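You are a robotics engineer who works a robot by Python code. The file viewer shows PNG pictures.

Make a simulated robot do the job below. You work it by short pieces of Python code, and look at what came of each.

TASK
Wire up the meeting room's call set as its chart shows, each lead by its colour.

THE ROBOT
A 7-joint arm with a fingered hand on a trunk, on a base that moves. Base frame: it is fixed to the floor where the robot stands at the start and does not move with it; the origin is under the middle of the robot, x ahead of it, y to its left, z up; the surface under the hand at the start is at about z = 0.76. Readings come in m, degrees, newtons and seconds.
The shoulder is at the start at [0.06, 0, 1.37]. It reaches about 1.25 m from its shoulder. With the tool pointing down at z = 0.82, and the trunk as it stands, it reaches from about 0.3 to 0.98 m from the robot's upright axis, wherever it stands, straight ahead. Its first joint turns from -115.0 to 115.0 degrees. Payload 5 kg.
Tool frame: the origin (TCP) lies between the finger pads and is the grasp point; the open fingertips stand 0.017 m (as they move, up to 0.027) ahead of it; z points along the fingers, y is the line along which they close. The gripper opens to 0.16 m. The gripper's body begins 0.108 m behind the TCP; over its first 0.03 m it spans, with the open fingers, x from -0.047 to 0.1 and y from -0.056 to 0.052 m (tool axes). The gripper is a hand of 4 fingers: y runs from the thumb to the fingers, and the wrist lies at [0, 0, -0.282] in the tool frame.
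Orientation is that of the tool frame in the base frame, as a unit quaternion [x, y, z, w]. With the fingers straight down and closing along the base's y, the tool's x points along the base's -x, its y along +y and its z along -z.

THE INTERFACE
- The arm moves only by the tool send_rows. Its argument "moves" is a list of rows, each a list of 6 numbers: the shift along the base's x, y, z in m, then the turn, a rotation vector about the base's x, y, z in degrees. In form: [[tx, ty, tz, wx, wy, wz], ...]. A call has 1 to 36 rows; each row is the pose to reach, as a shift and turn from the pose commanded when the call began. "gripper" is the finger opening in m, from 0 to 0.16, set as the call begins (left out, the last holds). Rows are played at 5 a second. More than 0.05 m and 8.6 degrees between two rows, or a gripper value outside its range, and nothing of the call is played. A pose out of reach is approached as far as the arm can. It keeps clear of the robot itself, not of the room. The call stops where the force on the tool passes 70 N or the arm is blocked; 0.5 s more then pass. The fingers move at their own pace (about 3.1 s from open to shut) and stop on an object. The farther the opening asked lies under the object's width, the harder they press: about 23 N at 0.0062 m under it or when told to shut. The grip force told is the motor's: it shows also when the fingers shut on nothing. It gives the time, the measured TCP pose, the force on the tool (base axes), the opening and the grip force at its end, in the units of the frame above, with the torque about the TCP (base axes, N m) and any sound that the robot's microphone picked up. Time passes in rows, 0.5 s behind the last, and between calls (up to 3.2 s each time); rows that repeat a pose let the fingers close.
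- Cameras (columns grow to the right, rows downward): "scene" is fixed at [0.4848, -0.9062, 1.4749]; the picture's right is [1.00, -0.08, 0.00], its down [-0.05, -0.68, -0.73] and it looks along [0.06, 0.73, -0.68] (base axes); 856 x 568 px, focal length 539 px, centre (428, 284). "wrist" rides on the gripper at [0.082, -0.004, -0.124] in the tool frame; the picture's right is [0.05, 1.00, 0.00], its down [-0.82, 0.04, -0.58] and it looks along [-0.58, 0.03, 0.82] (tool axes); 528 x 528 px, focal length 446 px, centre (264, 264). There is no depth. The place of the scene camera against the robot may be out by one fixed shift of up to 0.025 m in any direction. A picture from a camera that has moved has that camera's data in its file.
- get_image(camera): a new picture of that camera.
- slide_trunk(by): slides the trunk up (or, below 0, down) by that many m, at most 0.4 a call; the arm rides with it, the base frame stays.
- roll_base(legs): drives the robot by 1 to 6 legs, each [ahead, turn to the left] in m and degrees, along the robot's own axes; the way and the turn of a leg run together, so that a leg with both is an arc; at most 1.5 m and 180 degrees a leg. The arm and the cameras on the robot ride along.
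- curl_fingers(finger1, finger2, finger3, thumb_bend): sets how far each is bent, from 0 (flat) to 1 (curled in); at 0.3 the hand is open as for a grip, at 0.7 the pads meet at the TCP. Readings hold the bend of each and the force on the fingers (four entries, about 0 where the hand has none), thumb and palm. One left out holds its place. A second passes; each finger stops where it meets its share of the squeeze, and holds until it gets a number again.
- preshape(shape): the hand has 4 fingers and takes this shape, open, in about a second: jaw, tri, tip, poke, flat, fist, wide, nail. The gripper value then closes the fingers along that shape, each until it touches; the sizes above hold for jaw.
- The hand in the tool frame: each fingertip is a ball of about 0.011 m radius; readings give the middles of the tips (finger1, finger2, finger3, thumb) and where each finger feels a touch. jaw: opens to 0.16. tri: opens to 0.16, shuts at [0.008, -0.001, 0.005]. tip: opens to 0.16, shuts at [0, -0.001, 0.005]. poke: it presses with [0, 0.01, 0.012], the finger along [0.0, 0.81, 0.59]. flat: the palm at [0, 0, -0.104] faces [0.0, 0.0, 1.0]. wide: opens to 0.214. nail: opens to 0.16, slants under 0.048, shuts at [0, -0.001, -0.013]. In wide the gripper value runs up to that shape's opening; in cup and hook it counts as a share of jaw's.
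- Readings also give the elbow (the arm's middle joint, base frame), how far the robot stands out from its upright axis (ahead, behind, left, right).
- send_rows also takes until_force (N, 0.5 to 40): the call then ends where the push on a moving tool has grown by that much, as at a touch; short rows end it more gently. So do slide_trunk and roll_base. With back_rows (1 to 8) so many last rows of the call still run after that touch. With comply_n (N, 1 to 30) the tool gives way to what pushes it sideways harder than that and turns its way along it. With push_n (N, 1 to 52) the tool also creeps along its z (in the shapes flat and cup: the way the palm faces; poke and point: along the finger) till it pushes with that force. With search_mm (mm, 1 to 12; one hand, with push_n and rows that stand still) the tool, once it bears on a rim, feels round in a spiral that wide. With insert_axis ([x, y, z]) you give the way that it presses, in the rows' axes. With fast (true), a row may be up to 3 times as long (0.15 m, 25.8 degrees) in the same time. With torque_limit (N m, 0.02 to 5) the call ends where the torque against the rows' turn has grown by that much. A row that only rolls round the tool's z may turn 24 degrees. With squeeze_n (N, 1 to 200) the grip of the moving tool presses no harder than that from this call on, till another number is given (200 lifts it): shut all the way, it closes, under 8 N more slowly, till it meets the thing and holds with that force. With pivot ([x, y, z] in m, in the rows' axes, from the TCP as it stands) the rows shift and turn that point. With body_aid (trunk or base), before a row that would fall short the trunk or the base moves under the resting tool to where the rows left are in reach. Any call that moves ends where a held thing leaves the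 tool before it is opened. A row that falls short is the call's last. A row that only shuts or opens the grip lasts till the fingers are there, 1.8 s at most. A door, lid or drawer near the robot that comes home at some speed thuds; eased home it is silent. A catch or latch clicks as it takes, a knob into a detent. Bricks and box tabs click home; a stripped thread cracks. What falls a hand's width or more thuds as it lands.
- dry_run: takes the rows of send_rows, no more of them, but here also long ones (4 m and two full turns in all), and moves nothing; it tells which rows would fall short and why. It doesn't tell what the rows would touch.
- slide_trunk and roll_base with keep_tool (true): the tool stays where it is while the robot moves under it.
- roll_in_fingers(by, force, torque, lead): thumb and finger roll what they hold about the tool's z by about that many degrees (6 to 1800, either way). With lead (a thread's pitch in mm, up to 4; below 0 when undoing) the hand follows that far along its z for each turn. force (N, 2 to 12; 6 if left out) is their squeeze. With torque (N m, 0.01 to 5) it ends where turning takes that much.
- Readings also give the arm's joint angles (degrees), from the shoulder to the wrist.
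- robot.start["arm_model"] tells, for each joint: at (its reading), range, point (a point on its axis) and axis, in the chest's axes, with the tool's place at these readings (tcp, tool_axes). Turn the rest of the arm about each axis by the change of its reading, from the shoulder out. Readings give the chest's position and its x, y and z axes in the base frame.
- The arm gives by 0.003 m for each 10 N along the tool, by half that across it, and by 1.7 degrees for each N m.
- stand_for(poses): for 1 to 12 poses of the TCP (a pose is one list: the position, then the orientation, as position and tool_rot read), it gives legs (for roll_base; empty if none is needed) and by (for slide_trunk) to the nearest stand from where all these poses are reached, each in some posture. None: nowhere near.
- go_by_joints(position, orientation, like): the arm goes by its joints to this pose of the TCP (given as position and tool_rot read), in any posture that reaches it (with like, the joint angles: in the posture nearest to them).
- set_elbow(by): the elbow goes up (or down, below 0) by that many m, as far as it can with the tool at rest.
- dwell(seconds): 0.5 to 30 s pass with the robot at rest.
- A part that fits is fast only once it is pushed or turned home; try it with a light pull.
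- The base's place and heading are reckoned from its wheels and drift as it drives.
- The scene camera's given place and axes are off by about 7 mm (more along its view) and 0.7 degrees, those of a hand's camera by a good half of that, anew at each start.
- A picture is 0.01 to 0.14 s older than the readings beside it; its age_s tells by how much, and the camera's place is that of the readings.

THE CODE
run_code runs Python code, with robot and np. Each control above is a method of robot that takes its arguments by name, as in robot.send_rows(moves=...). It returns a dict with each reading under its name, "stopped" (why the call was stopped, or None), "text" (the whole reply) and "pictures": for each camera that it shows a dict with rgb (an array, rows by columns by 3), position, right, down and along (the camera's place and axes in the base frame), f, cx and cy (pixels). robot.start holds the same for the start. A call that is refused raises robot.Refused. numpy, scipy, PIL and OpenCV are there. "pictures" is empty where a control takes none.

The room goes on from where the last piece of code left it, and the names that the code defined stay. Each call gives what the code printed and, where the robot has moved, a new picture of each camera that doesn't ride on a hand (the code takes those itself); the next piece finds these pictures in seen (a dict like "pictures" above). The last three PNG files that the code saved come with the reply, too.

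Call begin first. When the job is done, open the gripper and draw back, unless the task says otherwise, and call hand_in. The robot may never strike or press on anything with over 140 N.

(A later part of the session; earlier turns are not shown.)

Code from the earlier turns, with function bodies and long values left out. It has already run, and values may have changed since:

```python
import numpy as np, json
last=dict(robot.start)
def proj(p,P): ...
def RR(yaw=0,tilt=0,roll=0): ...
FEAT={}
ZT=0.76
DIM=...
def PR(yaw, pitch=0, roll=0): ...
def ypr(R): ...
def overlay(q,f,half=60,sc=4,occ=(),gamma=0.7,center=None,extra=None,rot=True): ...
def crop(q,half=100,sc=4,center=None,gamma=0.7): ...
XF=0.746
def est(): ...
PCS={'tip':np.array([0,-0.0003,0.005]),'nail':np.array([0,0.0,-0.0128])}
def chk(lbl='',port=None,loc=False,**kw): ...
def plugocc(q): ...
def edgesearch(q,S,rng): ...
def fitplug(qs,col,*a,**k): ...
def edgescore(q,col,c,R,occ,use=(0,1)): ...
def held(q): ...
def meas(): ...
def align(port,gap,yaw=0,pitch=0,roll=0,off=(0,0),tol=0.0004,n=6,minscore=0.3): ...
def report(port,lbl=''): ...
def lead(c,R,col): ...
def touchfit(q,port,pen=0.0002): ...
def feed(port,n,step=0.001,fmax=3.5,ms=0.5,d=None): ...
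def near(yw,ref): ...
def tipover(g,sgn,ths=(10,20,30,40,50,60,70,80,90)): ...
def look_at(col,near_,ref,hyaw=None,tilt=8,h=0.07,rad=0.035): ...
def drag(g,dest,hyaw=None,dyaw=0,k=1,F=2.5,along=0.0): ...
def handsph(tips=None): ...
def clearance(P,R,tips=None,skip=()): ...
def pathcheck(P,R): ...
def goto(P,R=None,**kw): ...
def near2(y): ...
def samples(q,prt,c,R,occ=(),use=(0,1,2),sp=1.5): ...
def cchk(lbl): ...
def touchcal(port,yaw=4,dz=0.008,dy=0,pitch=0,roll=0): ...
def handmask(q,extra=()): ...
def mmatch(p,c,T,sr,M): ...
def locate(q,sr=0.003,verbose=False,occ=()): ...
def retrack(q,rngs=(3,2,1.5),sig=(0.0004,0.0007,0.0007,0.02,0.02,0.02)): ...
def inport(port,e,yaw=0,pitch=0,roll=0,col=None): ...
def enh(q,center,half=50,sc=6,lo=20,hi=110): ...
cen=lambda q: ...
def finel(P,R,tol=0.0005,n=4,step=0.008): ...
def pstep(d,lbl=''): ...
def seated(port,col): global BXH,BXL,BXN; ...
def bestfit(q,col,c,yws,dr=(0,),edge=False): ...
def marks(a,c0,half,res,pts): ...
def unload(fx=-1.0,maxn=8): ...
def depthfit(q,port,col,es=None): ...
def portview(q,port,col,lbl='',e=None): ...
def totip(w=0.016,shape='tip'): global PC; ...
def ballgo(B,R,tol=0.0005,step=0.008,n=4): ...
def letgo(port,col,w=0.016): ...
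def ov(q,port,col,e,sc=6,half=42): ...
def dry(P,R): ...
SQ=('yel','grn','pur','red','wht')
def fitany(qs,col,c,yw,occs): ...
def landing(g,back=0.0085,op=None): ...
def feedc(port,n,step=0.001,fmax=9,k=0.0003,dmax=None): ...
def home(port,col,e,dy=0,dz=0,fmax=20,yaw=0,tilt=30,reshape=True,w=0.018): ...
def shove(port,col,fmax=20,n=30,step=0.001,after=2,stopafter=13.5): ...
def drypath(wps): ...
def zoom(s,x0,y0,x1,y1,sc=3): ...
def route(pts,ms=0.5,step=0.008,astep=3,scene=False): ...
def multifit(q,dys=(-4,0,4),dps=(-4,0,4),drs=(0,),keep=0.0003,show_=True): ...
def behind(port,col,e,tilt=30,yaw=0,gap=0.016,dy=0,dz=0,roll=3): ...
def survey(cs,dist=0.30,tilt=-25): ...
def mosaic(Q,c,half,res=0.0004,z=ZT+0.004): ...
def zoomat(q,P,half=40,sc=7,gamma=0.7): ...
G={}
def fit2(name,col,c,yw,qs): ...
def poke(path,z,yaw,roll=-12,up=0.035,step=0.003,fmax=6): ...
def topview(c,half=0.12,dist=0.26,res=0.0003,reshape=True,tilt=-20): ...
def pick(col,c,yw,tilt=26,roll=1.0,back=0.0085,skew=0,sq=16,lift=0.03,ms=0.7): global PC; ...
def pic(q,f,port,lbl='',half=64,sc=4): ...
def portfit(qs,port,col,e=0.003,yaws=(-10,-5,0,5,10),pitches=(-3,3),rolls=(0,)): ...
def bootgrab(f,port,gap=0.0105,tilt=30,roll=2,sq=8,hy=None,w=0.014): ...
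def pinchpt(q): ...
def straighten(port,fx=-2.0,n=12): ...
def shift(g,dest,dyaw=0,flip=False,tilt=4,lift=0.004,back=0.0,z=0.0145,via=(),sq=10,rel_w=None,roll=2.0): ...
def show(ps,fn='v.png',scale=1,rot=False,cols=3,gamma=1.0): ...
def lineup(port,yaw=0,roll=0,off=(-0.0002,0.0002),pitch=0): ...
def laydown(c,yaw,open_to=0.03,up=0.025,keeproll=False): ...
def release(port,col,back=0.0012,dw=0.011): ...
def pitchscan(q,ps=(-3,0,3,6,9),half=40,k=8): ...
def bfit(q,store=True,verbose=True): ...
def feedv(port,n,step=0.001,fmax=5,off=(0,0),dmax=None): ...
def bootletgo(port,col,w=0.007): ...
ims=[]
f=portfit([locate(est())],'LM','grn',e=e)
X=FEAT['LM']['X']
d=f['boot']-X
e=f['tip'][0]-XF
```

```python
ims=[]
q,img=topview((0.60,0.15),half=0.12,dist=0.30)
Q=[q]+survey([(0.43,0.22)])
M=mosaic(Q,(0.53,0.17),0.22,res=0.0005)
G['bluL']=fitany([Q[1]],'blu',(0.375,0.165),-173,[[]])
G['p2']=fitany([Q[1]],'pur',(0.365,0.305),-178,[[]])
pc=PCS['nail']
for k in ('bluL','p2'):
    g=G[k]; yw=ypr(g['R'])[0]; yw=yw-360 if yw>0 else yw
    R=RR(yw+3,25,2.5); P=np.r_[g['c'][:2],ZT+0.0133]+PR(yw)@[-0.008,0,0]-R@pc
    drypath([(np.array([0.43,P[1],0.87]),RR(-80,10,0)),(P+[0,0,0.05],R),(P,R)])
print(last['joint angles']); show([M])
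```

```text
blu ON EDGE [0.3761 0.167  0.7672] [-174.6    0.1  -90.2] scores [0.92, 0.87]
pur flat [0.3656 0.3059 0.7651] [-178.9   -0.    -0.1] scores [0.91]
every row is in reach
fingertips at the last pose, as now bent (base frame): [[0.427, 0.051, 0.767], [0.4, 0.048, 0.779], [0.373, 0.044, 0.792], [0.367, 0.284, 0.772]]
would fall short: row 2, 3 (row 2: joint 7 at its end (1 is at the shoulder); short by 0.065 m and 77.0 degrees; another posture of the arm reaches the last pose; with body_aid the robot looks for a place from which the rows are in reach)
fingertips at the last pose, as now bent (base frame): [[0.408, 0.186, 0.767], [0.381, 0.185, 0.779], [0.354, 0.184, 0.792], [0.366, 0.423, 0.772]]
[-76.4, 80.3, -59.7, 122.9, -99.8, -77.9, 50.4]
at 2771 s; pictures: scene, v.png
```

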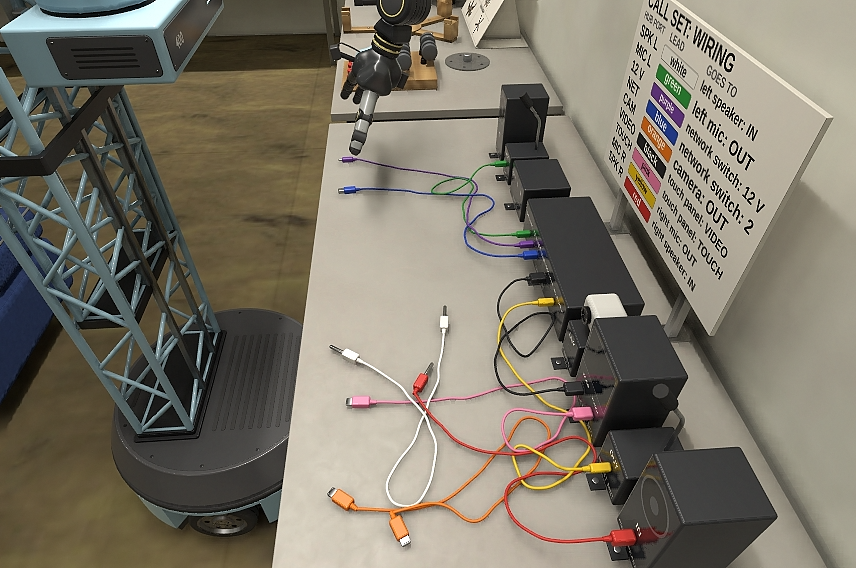

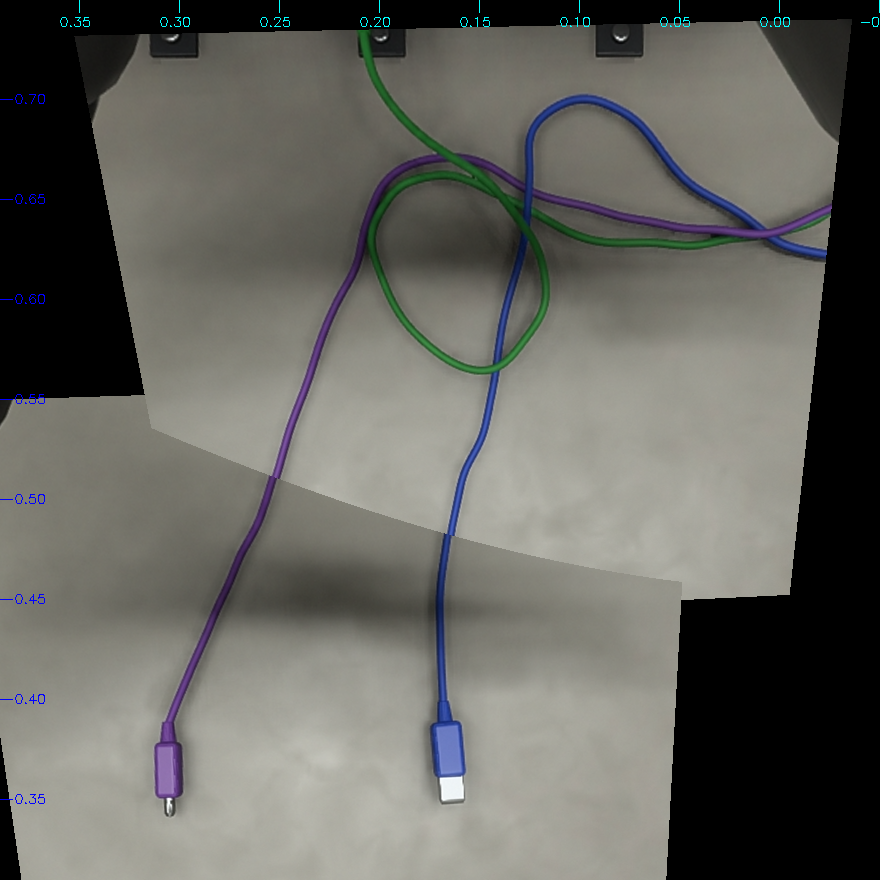

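```python
ims=[]; sc=[]
print(SQ); SQ0=SQ; SQ=tuple(SQ)+('blu',)
G['bluL']=fitany([Q[1]],'blu',(0.375,0.166),-174,[[]]); g=G['bluL']
ims.append(overlay(Q[1],g,48,5,[]))
goto(np.array([0.43,0.165,0.88]),RR(-80,10,0),step=0.03)
totip(DIM['blu'][0]+0.010,'nail')
goto(np.array([0.385,0.167,0.84]),RR(-171,25,2.5),step=0.03)
q,f=pick('blu',g['c'],ypr(g['R'])[0],tilt=25,skew=3,roll=2.5,back=0.0085,sq=18,lift=0.02)
print(last['joint angles']); show(ims)
```

```text
('yel', 'grn', 'pur', 'red', 'wht')
blu flat [0.376  0.1669 0.7659] [-174.4    0.     0.2] scores [0.87]
blu flat [0.3744 0.1672 0.7654] [-174.4   -0.2    0.2] scores [0.93]
heights [ 9.8 14.2 34.5 14. ] [1.3, 0.0, 0.0, 0.0, 2.5, 0.1] [0.0, 0.8, 3.4]
blu [0.3746 0.1675 0.766 ] [-174.8   -0.2   -0.1] rms 0.24 122
balls in plug [[-9.1, 20.8, 8.2], [-8.7, -26.6, 7.9]]
heights [ 7.9 14.5 35.1 13.9] [2.4, 0.0, 0.1, 0.0, 2.9, 0.1] [-0.7, 0.2, 5.0]
blu [0.3759 0.1678 0.7661] [-175.    -0.1   -0. ] rms 0.25 122
balls in plug [[-8.7, 23.8, 8.5], [-6.8, -22.8, 7.8]]
shut [4.3, 14.8, 0.0, 0.1, 14.8, 0.1] 0.0101
inhand tip [0.3481 0.1664 0.7852] ypr [-175.    -0.4    0.7] rel hand [ -3.5 -25.2  -3.2] balls in plug [[-9.3, 15.5, 6.2], [-8.4, -17.8, 8.4]] rms 0.24 58
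[-14.9, 65.7, 9.4, 119.8, -15.9, 20.6, 119.2]
at 2805 s; pictures: scene, v.png
```

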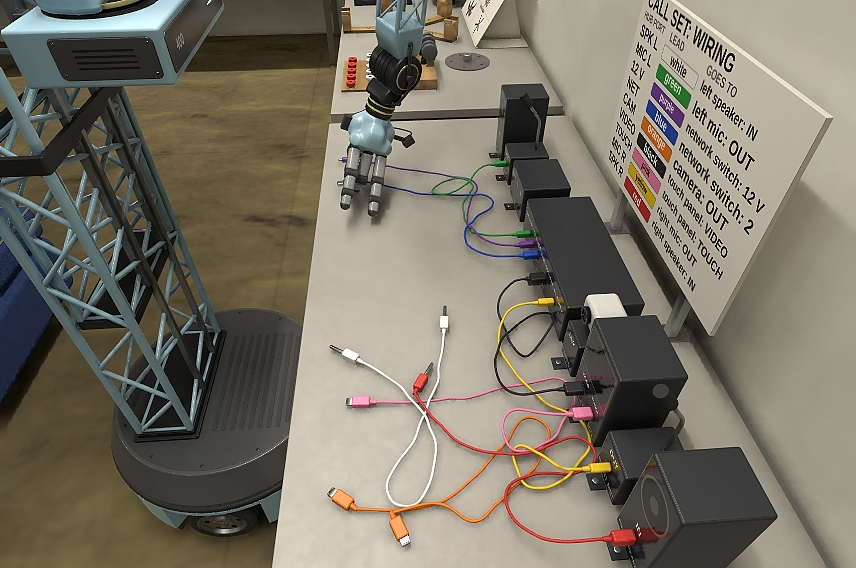

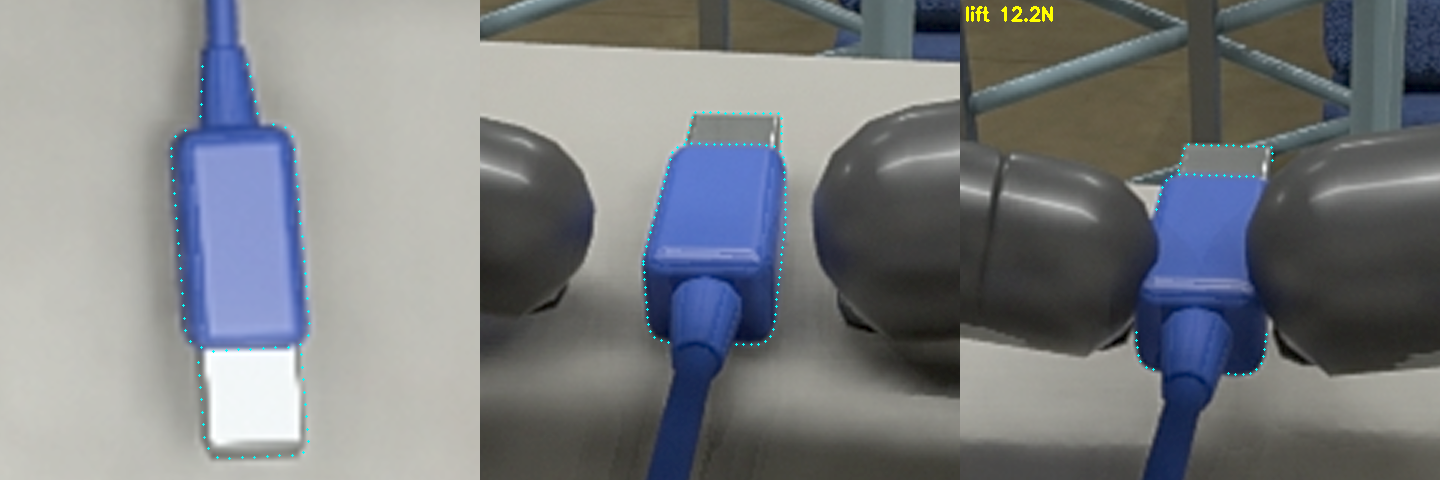

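```python
ims=[]; sc=[]; SQ=SQ0
route([((0.365,0.10,0.79),-155),((0.41,0.02,0.795),-128),((0.48,-0.035,0.80),-95),((0.56,-0.035,0.81),-55),((0.63,0.0,0.818),-22),((0.69,0.04,0.815),-3),((0.722,0.046,0.806),2)],scene=True,ms=0.45)
show(ims,cols=4); show([s['rgb'][100:300,320:580] for s in sc[1:]],fn='s.png',scale=2.4,cols=3)
```

```text
goto None pos [0.3934 0.1076 0.7856] err 0.0036 0.43 F [-0.3, 0.9, -0.2]
-155 0.93 [-0.3, 0.9, -0.2] 12.2 [0.0001, 0.0072, -0.0133] [-0.001, -0.0082, -0.0132]
-128 0.95 [-0.4, -0.1, -0.1] 12.2 [-0.0002, 0.0068, -0.0133] [-0.0004, -0.0086, -0.0131]
-95 0.94 [-0.1, 0.2, 0.2] 12.2 [0.0, 0.0073, -0.0135] [-0.0004, -0.0076, -0.0128]
-55 0.91 [-0.4, 0.1, -0.8] 12.0 [0.0001, 0.0072, -0.0129] [-0.0006, -0.0077, -0.0133]
-22 0.85 [-0.3, -0.1, -0.2] 12.1 [0.0001, 0.0071, -0.0135] [0.0006, -0.0077, -0.0126]
-3 0.91 [-0.6, 0.4, -0.2] 12.0 [-0.0003, 0.007, -0.0127] [-0.0005, -0.0088, -0.0131]
2 0.91 [0.1, 0.3, 0.5] 12.0 [0.0, 0.0065, -0.0138] [0.0007, -0.0079, -0.0128]
at 2822 s; pictures: scene, v.png, s.png
```

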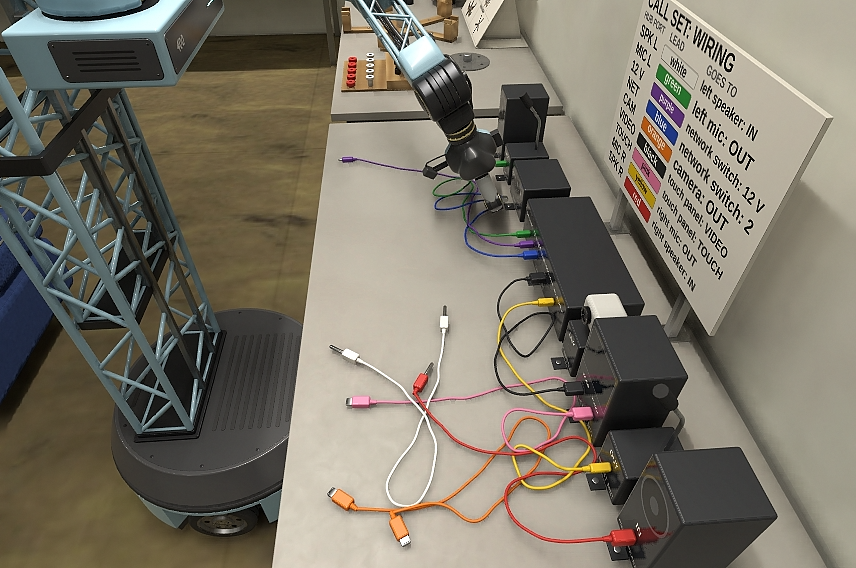

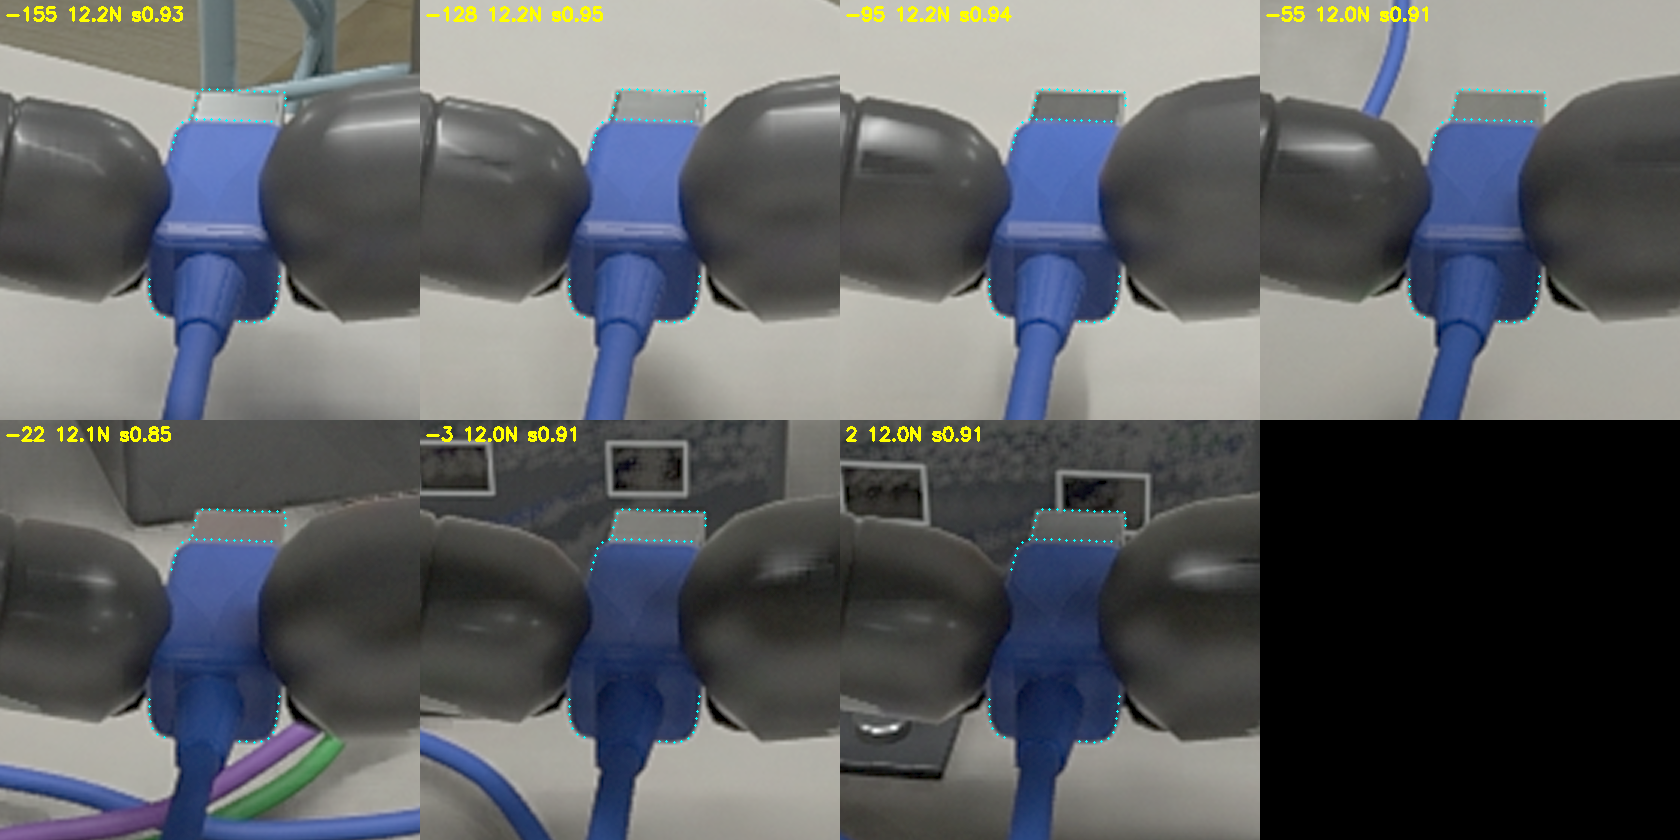

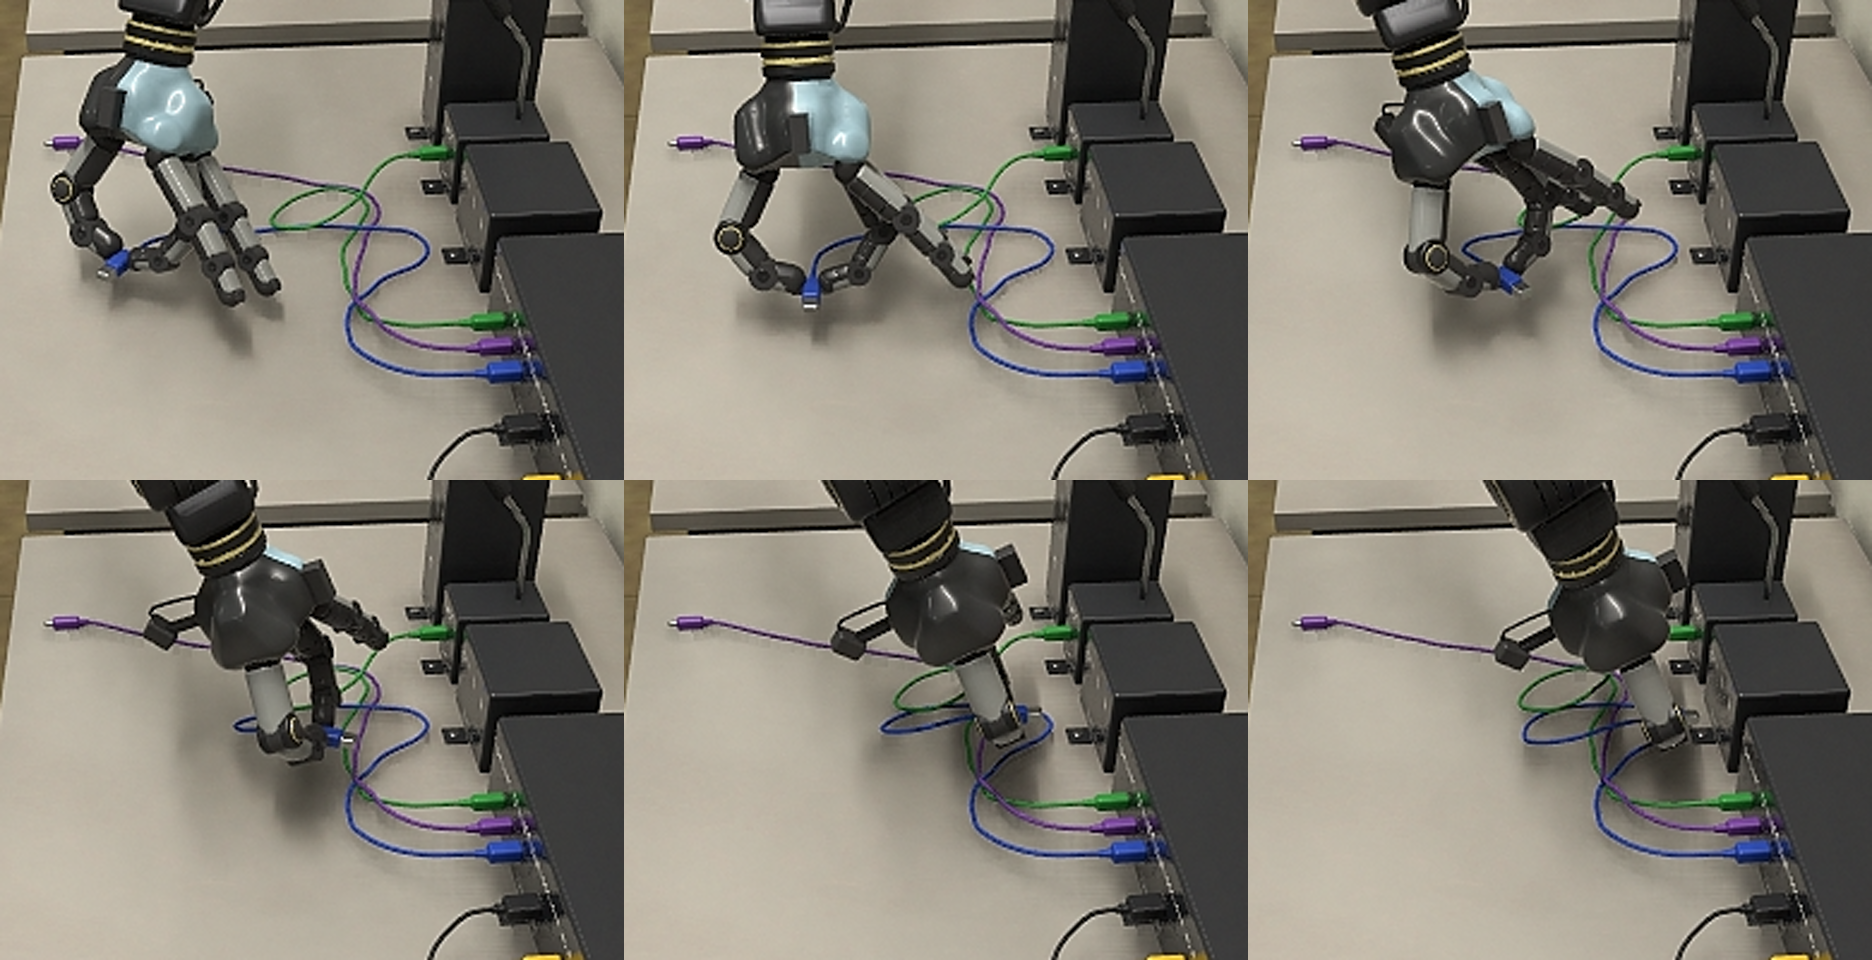

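```python
ims=[]
multifit(est(),dys=(-2,0,2),dps=(-2,0,2),keep=0.0003,show_=False)
ok=touchcal('S2',yaw=3,dz=0.009)
multifit(est(),dys=(-2,0,2),dps=(-3,0,3),keep=0.0001,show_=False)
q,f=lineup('S2',yaw=0.5,off=(0,0.0001))
ims.append(crop(q,128,2,center=proj(q,FEAT['S2']['X']+[0,0.01,0.008]),gamma=0.6))
show(ims)
```

```text
0.953 0.21 [0.6946 0.0446 0.8069] [ 1.4 -0.2 -1.4]
   0.952 0.21 [0.6945 0.0446 0.807 ] [ 1.5 -0.3 -1.3]
   0.952 0.22 [0.6946 0.0446 0.807 ] [ 1.6 -0.3 -1.3]
   0.951 0.22 [0.6946 0.0446 0.807 ] [ 1.7 -0.4 -1.1]
tip [0.7212 0.0453 0.8068] rel hand [ -3.8 -25.4  -4.6] balls [[-9.3, 15.3, 6.7], [-8.2, -18.0, 8.1]]
 align 1 [-0.6  0.2  0.2] [ 0.3  0.2 -0. ] score 0.93
 align 1 [ 0.1 -0.  -0.3] [0.2 0.2 0.1] score 0.93
touch at 1.2 [-3.03, -0.44, -0.11] [-0.02, -0.05, -0.02] [0.1, 12.4, 0.0, 0.1, 12.1, 0.1] score 0.82 f3x 0.7351639573509828
shift along ray mm [-0.9 -0.1  0.5]
   0.944 0.25 [0.7164 0.0452 0.81  ] [ 3.4 -0.2  0.3]
   0.939 0.23 [0.7165 0.0452 0.8101] [ 3.5 -0.3  0.4]
   0.937 0.24 [0.7164 0.0452 0.8101] [ 3.2 -0.3  0.2]
   0.935 0.24 [0.7164 0.0452 0.8101] [ 3.3 -0.3  0.4]
tip [0.743  0.0468 0.81  ] rel hand [ -3.3 -25.9  -4. ] balls [[-8.3, 15.4, 6.0], [-7.5, -17.9, 7.7]]
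 align 1 [0.7 0.5 0.6] [-0.2 -0.2 -0.2] score 0.92
   0.944 0.22 [0.7102 0.0454 0.7991] [ 0.5 -0.2 -0.3]
   0.943 0.22 [0.7102 0.0454 0.7991] [ 0.5 -0.2 -0.3]
   0.943 0.22 [0.7102 0.0454 0.7991] [ 0.5 -0.3 -0.3]
   0.942 0.22 [0.7102 0.0454 0.7991] [ 0.4 -0.1 -0.4]
tip [0.7369 0.0456 0.799 ] rel hand [ -3.5 -25.9  -4.6] balls [[-8.3, 15.3, 6.1], [-7.5, -18.0, 7.5]]
 align 5 [ 0.4  0.2 -0.8] [ 0.3 -0.3 -0.1] score 0.94
al depth -2.5 dy -0.3 dz 1.0 ypr [ 0.6 -0.3 -0.3] score 0.94 f3x 0.7382 F [-0.16, -0.52, -0.36] ff [0.0, 12.2, 0.0, 0.0, 12.0, 0.0]
at 2839 s; pictures: scene, v.png
```

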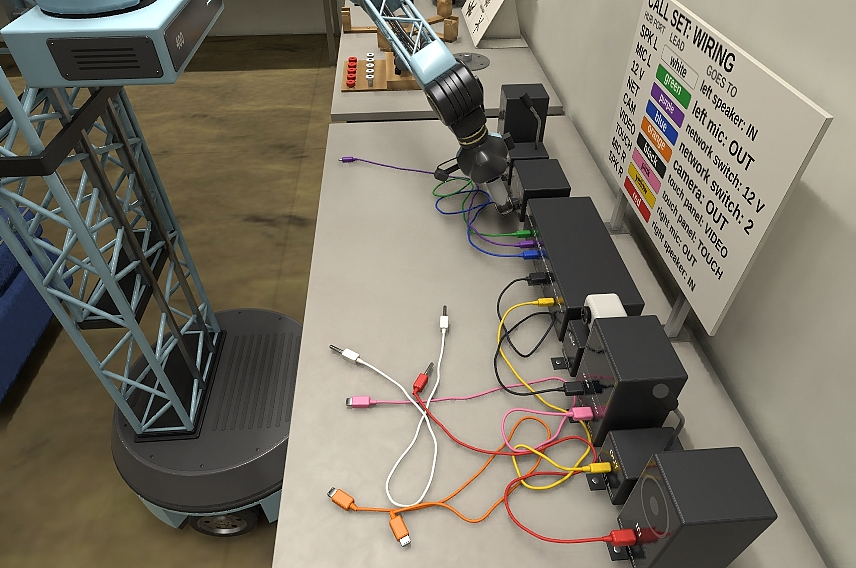

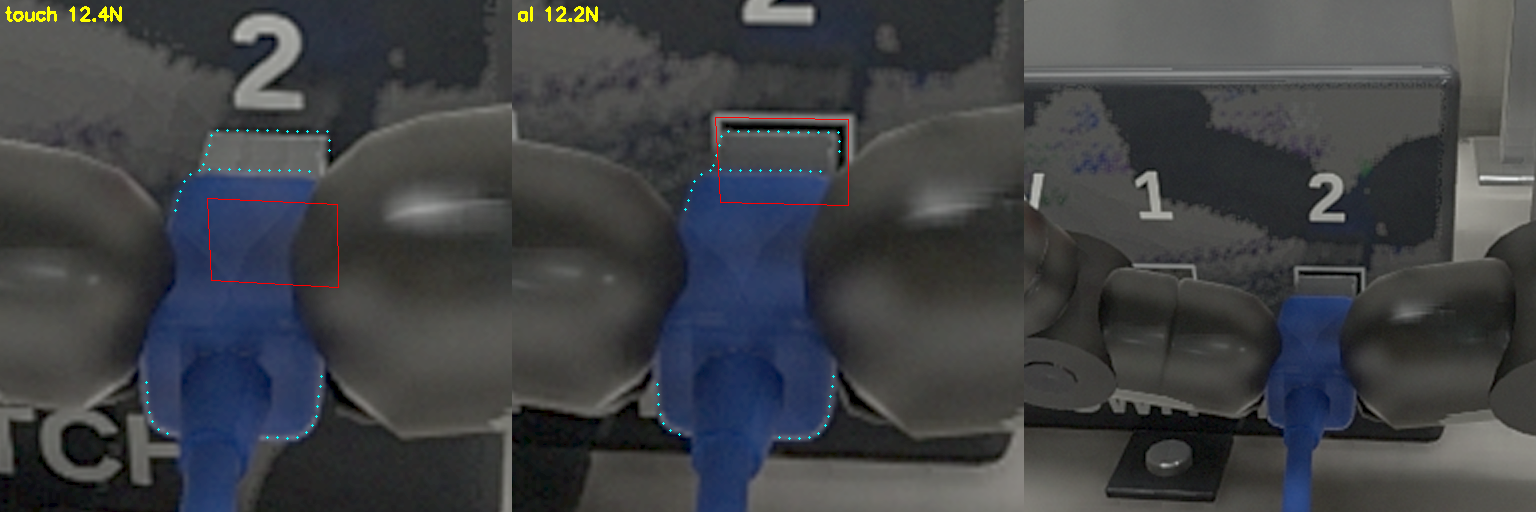

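```python
ims=[]
q,f=feedv('S2',12,fmax=5,off=(-0.0003,0.0003))
show(ims)
```

```text
depth -0.8 dy 0.1 dz 0.4 [0.02, 0.08, -0.54] [12.2, 0.0, 0.0, 12.0] score 0.95  
depth -0.2 dy 0.2 dz -0.6 [0.04, 0.11, -0.18] [12.1, 0.0, 0.1, 12.1] score 0.94  
depth 1.0 dy -0.7 dz 0.2 [0.19, -0.12, 0.0] [12.2, 0.1, 0.0, 11.9] score 0.93  
depth 1.7 dy 0.2 dz 0.2 [-1.53, -1.04, 0.25] [12.2, 0.1, 0.0, 12.7] score 0.90  
depth 2.2 dy 0.0 dz 0.2 [-2.72, -1.32, 0.12] [12.2, 0.0, 0.0, 13.0] score 0.88  
depth 3.1 dy -0.1 dz 0.3 [-2.59, -0.66, -0.08] [12.2, 0.0, 0.1, 12.8] score 0.87  
depth 3.6 dy -0.1 dz 0.2 [-3.42, -0.59, 0.31] [12.3, 0.1, 0.0, 12.7] score 0.85  
depth 4.7 dy -0.2 dz 0.2 [-4.48, -0.67, 0.34] [12.5, 0.0, 0.0, 12.7] score 0.80  
depth 5.9 dy -0.3 dz 0.3 [-3.04, -0.17, 0.45] [12.6, 0.1, 0.0, 12.5] score 0.82  
depth 7.5 dy -0.0 dz 0.4 [-4.3, -0.05, -0.5] [12.5, 0.4, 0.0, 12.6] score 0.71  
depth 7.5 dy -0.0 dz 0.4 [-4.21, -0.26, 0.05] [12.5, 0.6, 0.0, 12.5] score 0.70  
depth 7.2 dy -0.5 dz 1.3 [-5.72, -0.16, -0.06] [12.6, 1.0, 0.0, 12.2] score 0.59
at 2850 s; pictures: scene, v.png
```

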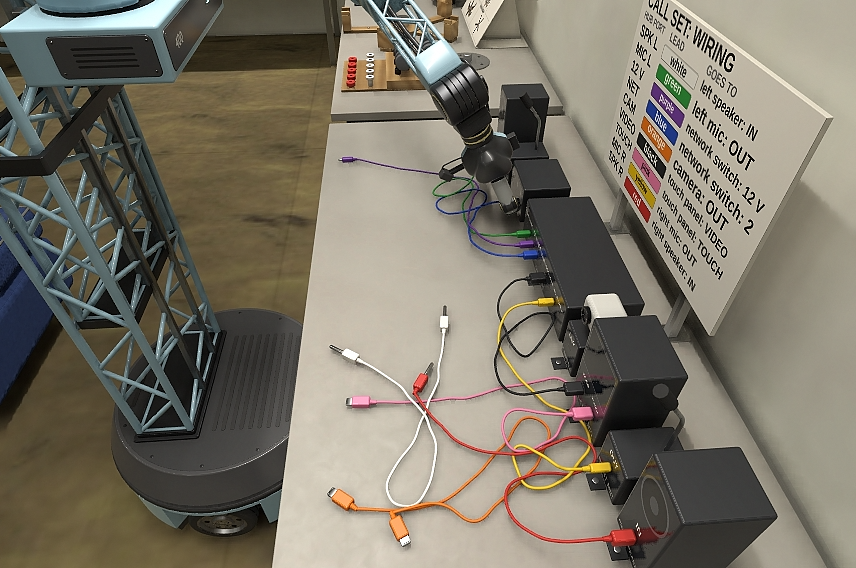

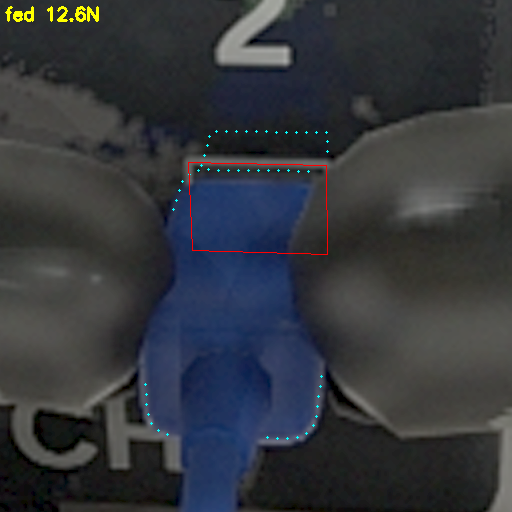

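```python
ims=[]
def finish(port,col,fmax=22,back=0.001,dw=0.011):
    e,s=release(port,col,back=back,dw=dw); ims.pop()
    f=portfit([locate(est())],port,col,e=e)
    X=FEAT[port]['X']; d=f['boot']-X; e=f['tip'][0]-XF
    if f['score']>0.85 and abs(d[1])<0.003 and abs(d[2])<0.003:
        ok=home(port,col,e,dy=d[1]*0.5,fmax=fmax); print(ok); return ok,f
    print('skewed, not pushed'); return False,f
ok,f=finish('S2','blu')
show(ims,cols=3,scale=0.8)
```

```text
opened [-2.57, -0.19, 0.2] [0.0, 0.1, 2.3, 0.1, 0.0, 0.0]
released depth 8.0 score 0.88
portfit depth 6.2 ypr [ 0.1 -3.3 -0.2] boot end [-44.2  -0.1   2.8] score 0.95
above depth 8.5 score 0.89
balls [[0.6962, 0.0653, 0.7995], [0.6943, 0.0243, 0.7984]] [0.11, -0.22, 0.14]
behind depth 8.5 score 0.88
closed [-0.98, 0.0, 0.07] [0.0, 0.6, 0.0, 0.0, 0.2, 0.0]
ball x 0.6958 dy -2.2 dz -1.0 [-3.59, -0.21, -0.12] [1.2, 0.1, 0.1, 0.7]  
ball x 0.6957 dy -2.1 dz -0.9 [-5.22, -0.29, -0.24] [1.5, 0.0, 0.0, 0.8]  
ball x 0.6967 dy -2.8 dz -0.2 [-6.69, -0.25, 0.02] [2.0, 0.1, 0.0, 1.0]  
ball x 0.6969 dy -1.1 dz 0.0 [-8.25, -0.29, -0.21] [2.0, 0.0, 0.0, 1.2]  
ball x 0.6979 dy -1.4 dz -0.4 [-9.96, -0.63, -0.29] [2.3, 0.0, 0.0, 1.5]  
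ball x 0.6979 dy -2.1 dz 0.5 [-11.27, -0.59, -0.22] [2.7, 0.1, 0.0, 1.8]  
ball x 0.7016 dy -1.5 dz -0.1 [-9.11, -0.55, -0.7] [2.8, 0.0, 0.0, 1.1] snap 
ball x 0.7017 dy -1.9 dz -0.2 [-9.36, -0.32, 0.13] [2.8, 0.1, 0.1, 1.1]  
ball x 0.7019 dy -2.3 dz -0.3 [-9.9, 0.15, -0.41] [3.1, 0.1, 0.1, 1.3]  
ball x 0.7017 dy -1.5 dz -0.4 [-11.75, 0.08, -0.62] [3.4, 0.0, 0.0, 1.3]  
ball x 0.7018 dy -1.6 dz -0.4 [-12.01, 0.7, -0.68] [4.1, 0.0, 0.0, 1.4]  
ball x 0.7022 dy -1.8 dz -0.6 [-15.15, 0.91, -0.82] [5.0, 0.1, 0.1, 1.6]  
pushed depth 13.5 score 0.85
unloaded [0.81, 0.57, -1.51] [0.1, 0.7, 0.0, 0.0, 0.0, 0.0]
seat depth 13.0 score 0.84
True
at 2892 s; pictures: scene, v.png
```

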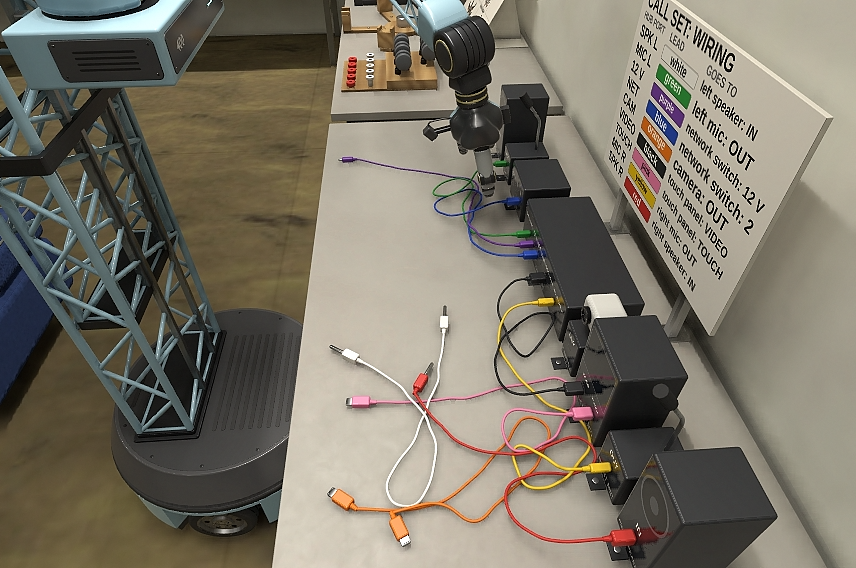

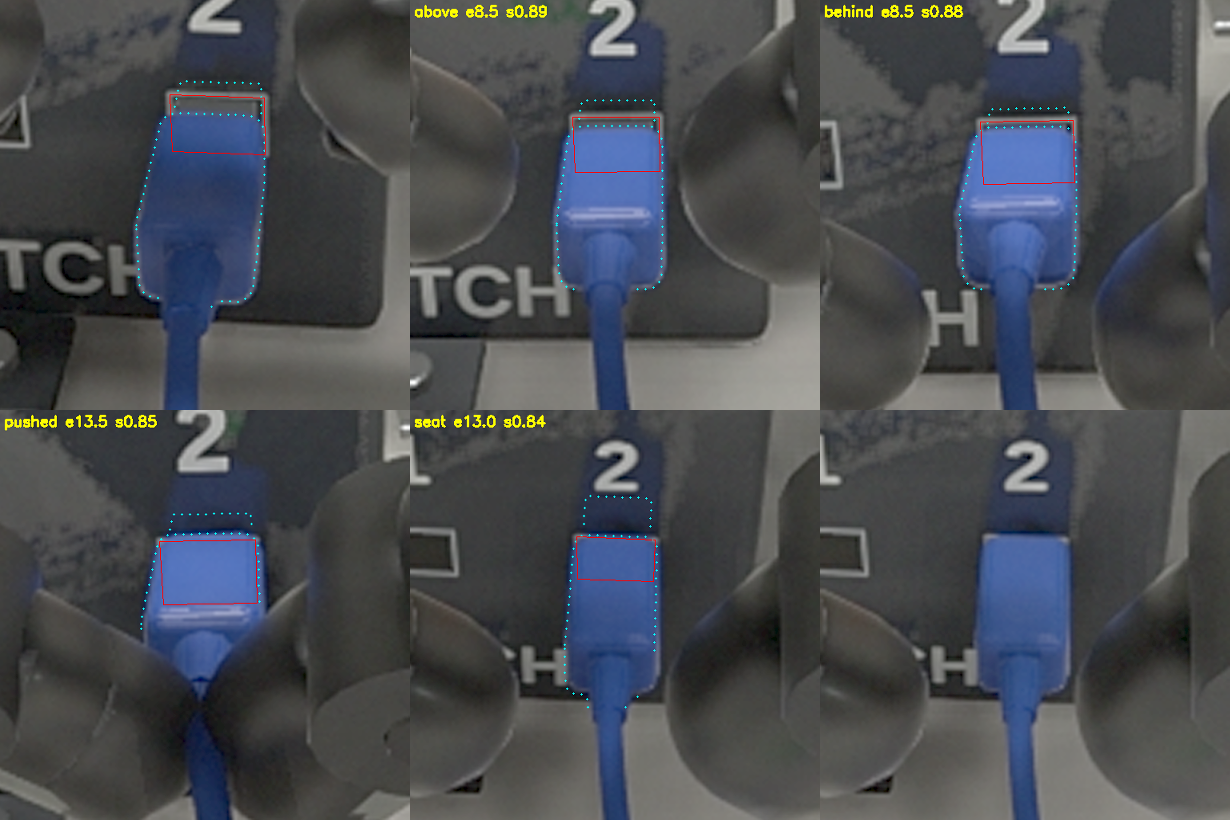

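```python
ims=[]
g=G['p2']
goto(np.array([0.60,0.10,0.88]),RR(0,8,0),step=0.025)
goto(np.array([0.37,0.30,0.86]),RR(0,4,2),step=0.035)
totip(DIM['pur'][0]+0.009,'tip')
shift(g,(0.385,0.215),dyaw=42,flip=True,via=[((0.368,0.265),22)])
q,img=topview((0.43,0.21),half=0.12,dist=0.26)
G['p2']=fitany([q],'pur',(0.385,0.215),-137,[[]])
show(ims+[img])
```

```text
pur flat [0.3656 0.3059 0.7654] [-178.7    0.     0. ] scores [0.94]
goto None pos [0.3685 0.3047 0.7863] err 0.0037 0.47 F [0.0, 0.8, -0.2]
heights [37.4 14.1 41.8 15.2] touch
grip [0.1, 8.2, 0.1, 0.0, 8.1, 0.0]
moved [0.6, -0.1, -0.1] [0.0, 8.1, 0.1, 0.0, 7.9, 0.0]
moved [0.8, 0.6, 0.6] [0.0, 8.1, 0.1, 0.1, 7.9, 0.0]
pur flat [0.3859 0.2163 0.7651] [-136.8   -0.     0.2] scores [0.92]
at 2924 s; pictures: scene, v.png
```

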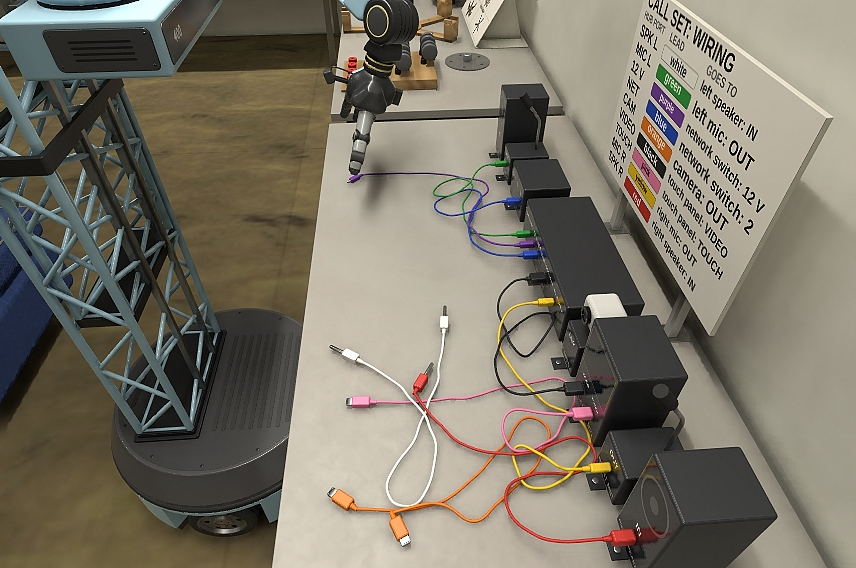

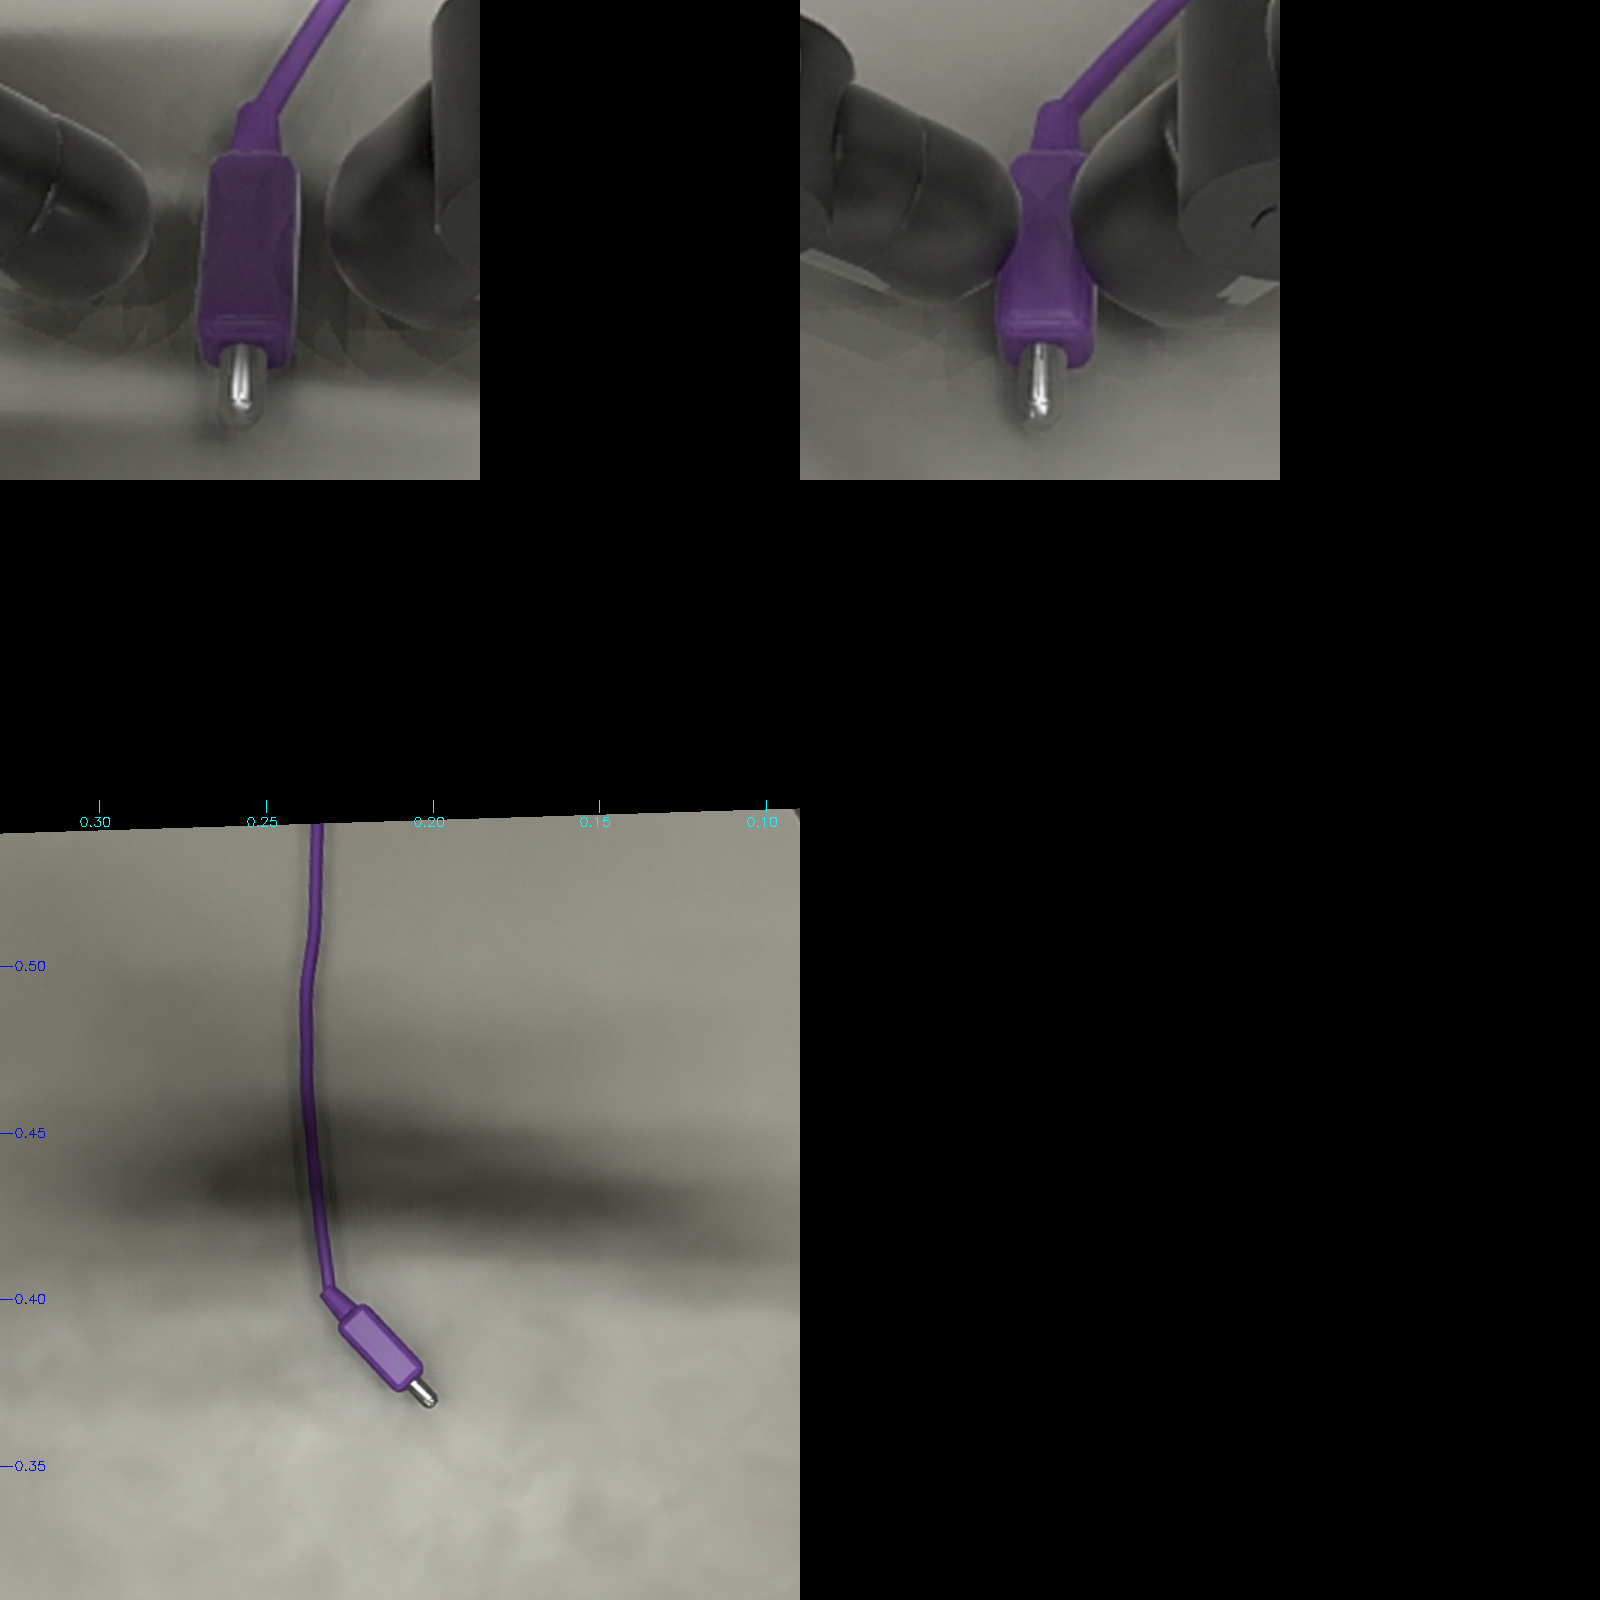

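```python
ims=[]; sc=[]
g=G['p2']
goto(np.array([0.42,0.21,0.88]),RR(-70,10,0),step=0.03)
totip(DIM['pur'][0]+0.010,'nail')
goto(np.array([0.395,0.222,0.84]),RR(-134,25,2.5),step=0.03)
q,f=pick('pur',g['c'],ypr(g['R'])[0],tilt=25,skew=3,roll=2.5,back=0.008,sq=18,lift=0.02)
show(ims)
```

```text
goto None pos [0.4062 0.2154 0.8562] err 0.0208 27.24 F [-0.7, -0.2, -0.3]
goto None pos [0.4064 0.2152 0.8563] err 0.0748 27.05 F [0.3, -0.1, 0.6]
fine: far off [-0.0187  0.0023 -0.0725] [ -6.4193   0.2417 -26.3416]
pur flat [0.3854 0.2144 0.7649] [-136.3   -0.1    0.1] scores [0.94]
goto None pos [0.4064 0.2154 0.8562] err 0.0865 26.6 F [0.3, -1.1, -0.2]
fine: far off [-0.0193  0.0004 -0.0844] [ -6.3508   0.2393 -25.9093]
heights [69.8 80.2 88.8 82. ] [0.0, 0.0, 0.0, 0.1, 0.1, 0.1] [0.5, 0.0, -0.8]
pur [0.3846 0.2159 0.7654] [-136.7   -0.1   -0. ] rms 0.2 113
balls in plug [[-31.4, 29.8, 74.8], [-10.7, -9.6, 76.6]]
heights [46.6 57.2 65.5 59.2] [0.0, 0.0, 0.0, 0.0, 0.1, 0.1] [-1.1, 0.4, 0.6]
pur [0.3841 0.2156 0.7654] [-136.8   -0.1   -0. ] rms 0.2 125
balls in plug [[-17.8, 18.8, 51.8], [3.3, -20.3, 53.8]]
Traceback (most recent call last):
  File "code224", line 6, in <module>
    q,f=pick('pur',g['c'],ypr(g['R'])[0],tilt=25,skew=3,roll=2.5,back=0.008,sq=18,lift=0.02)
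        ~~~~^^^^^^^^^^^^^^^^^^^^^^^^^^^^^^^^^^^^^^^^^^^^^^^^^^^^^^^^^^^^^^^^^^^^^^^^^^^^^^^^
  File "code136", line 23, in pick
    if B[:,2].max()+DIM[col][1]*500>15.5: raise Stop('pinch sits too high')
                                          ^^^^^^^^^^^^^^^^^^^^^^^^^^^^^^^^^
Stop: pinch sits too high
at 2955 s; pictures: scene
```

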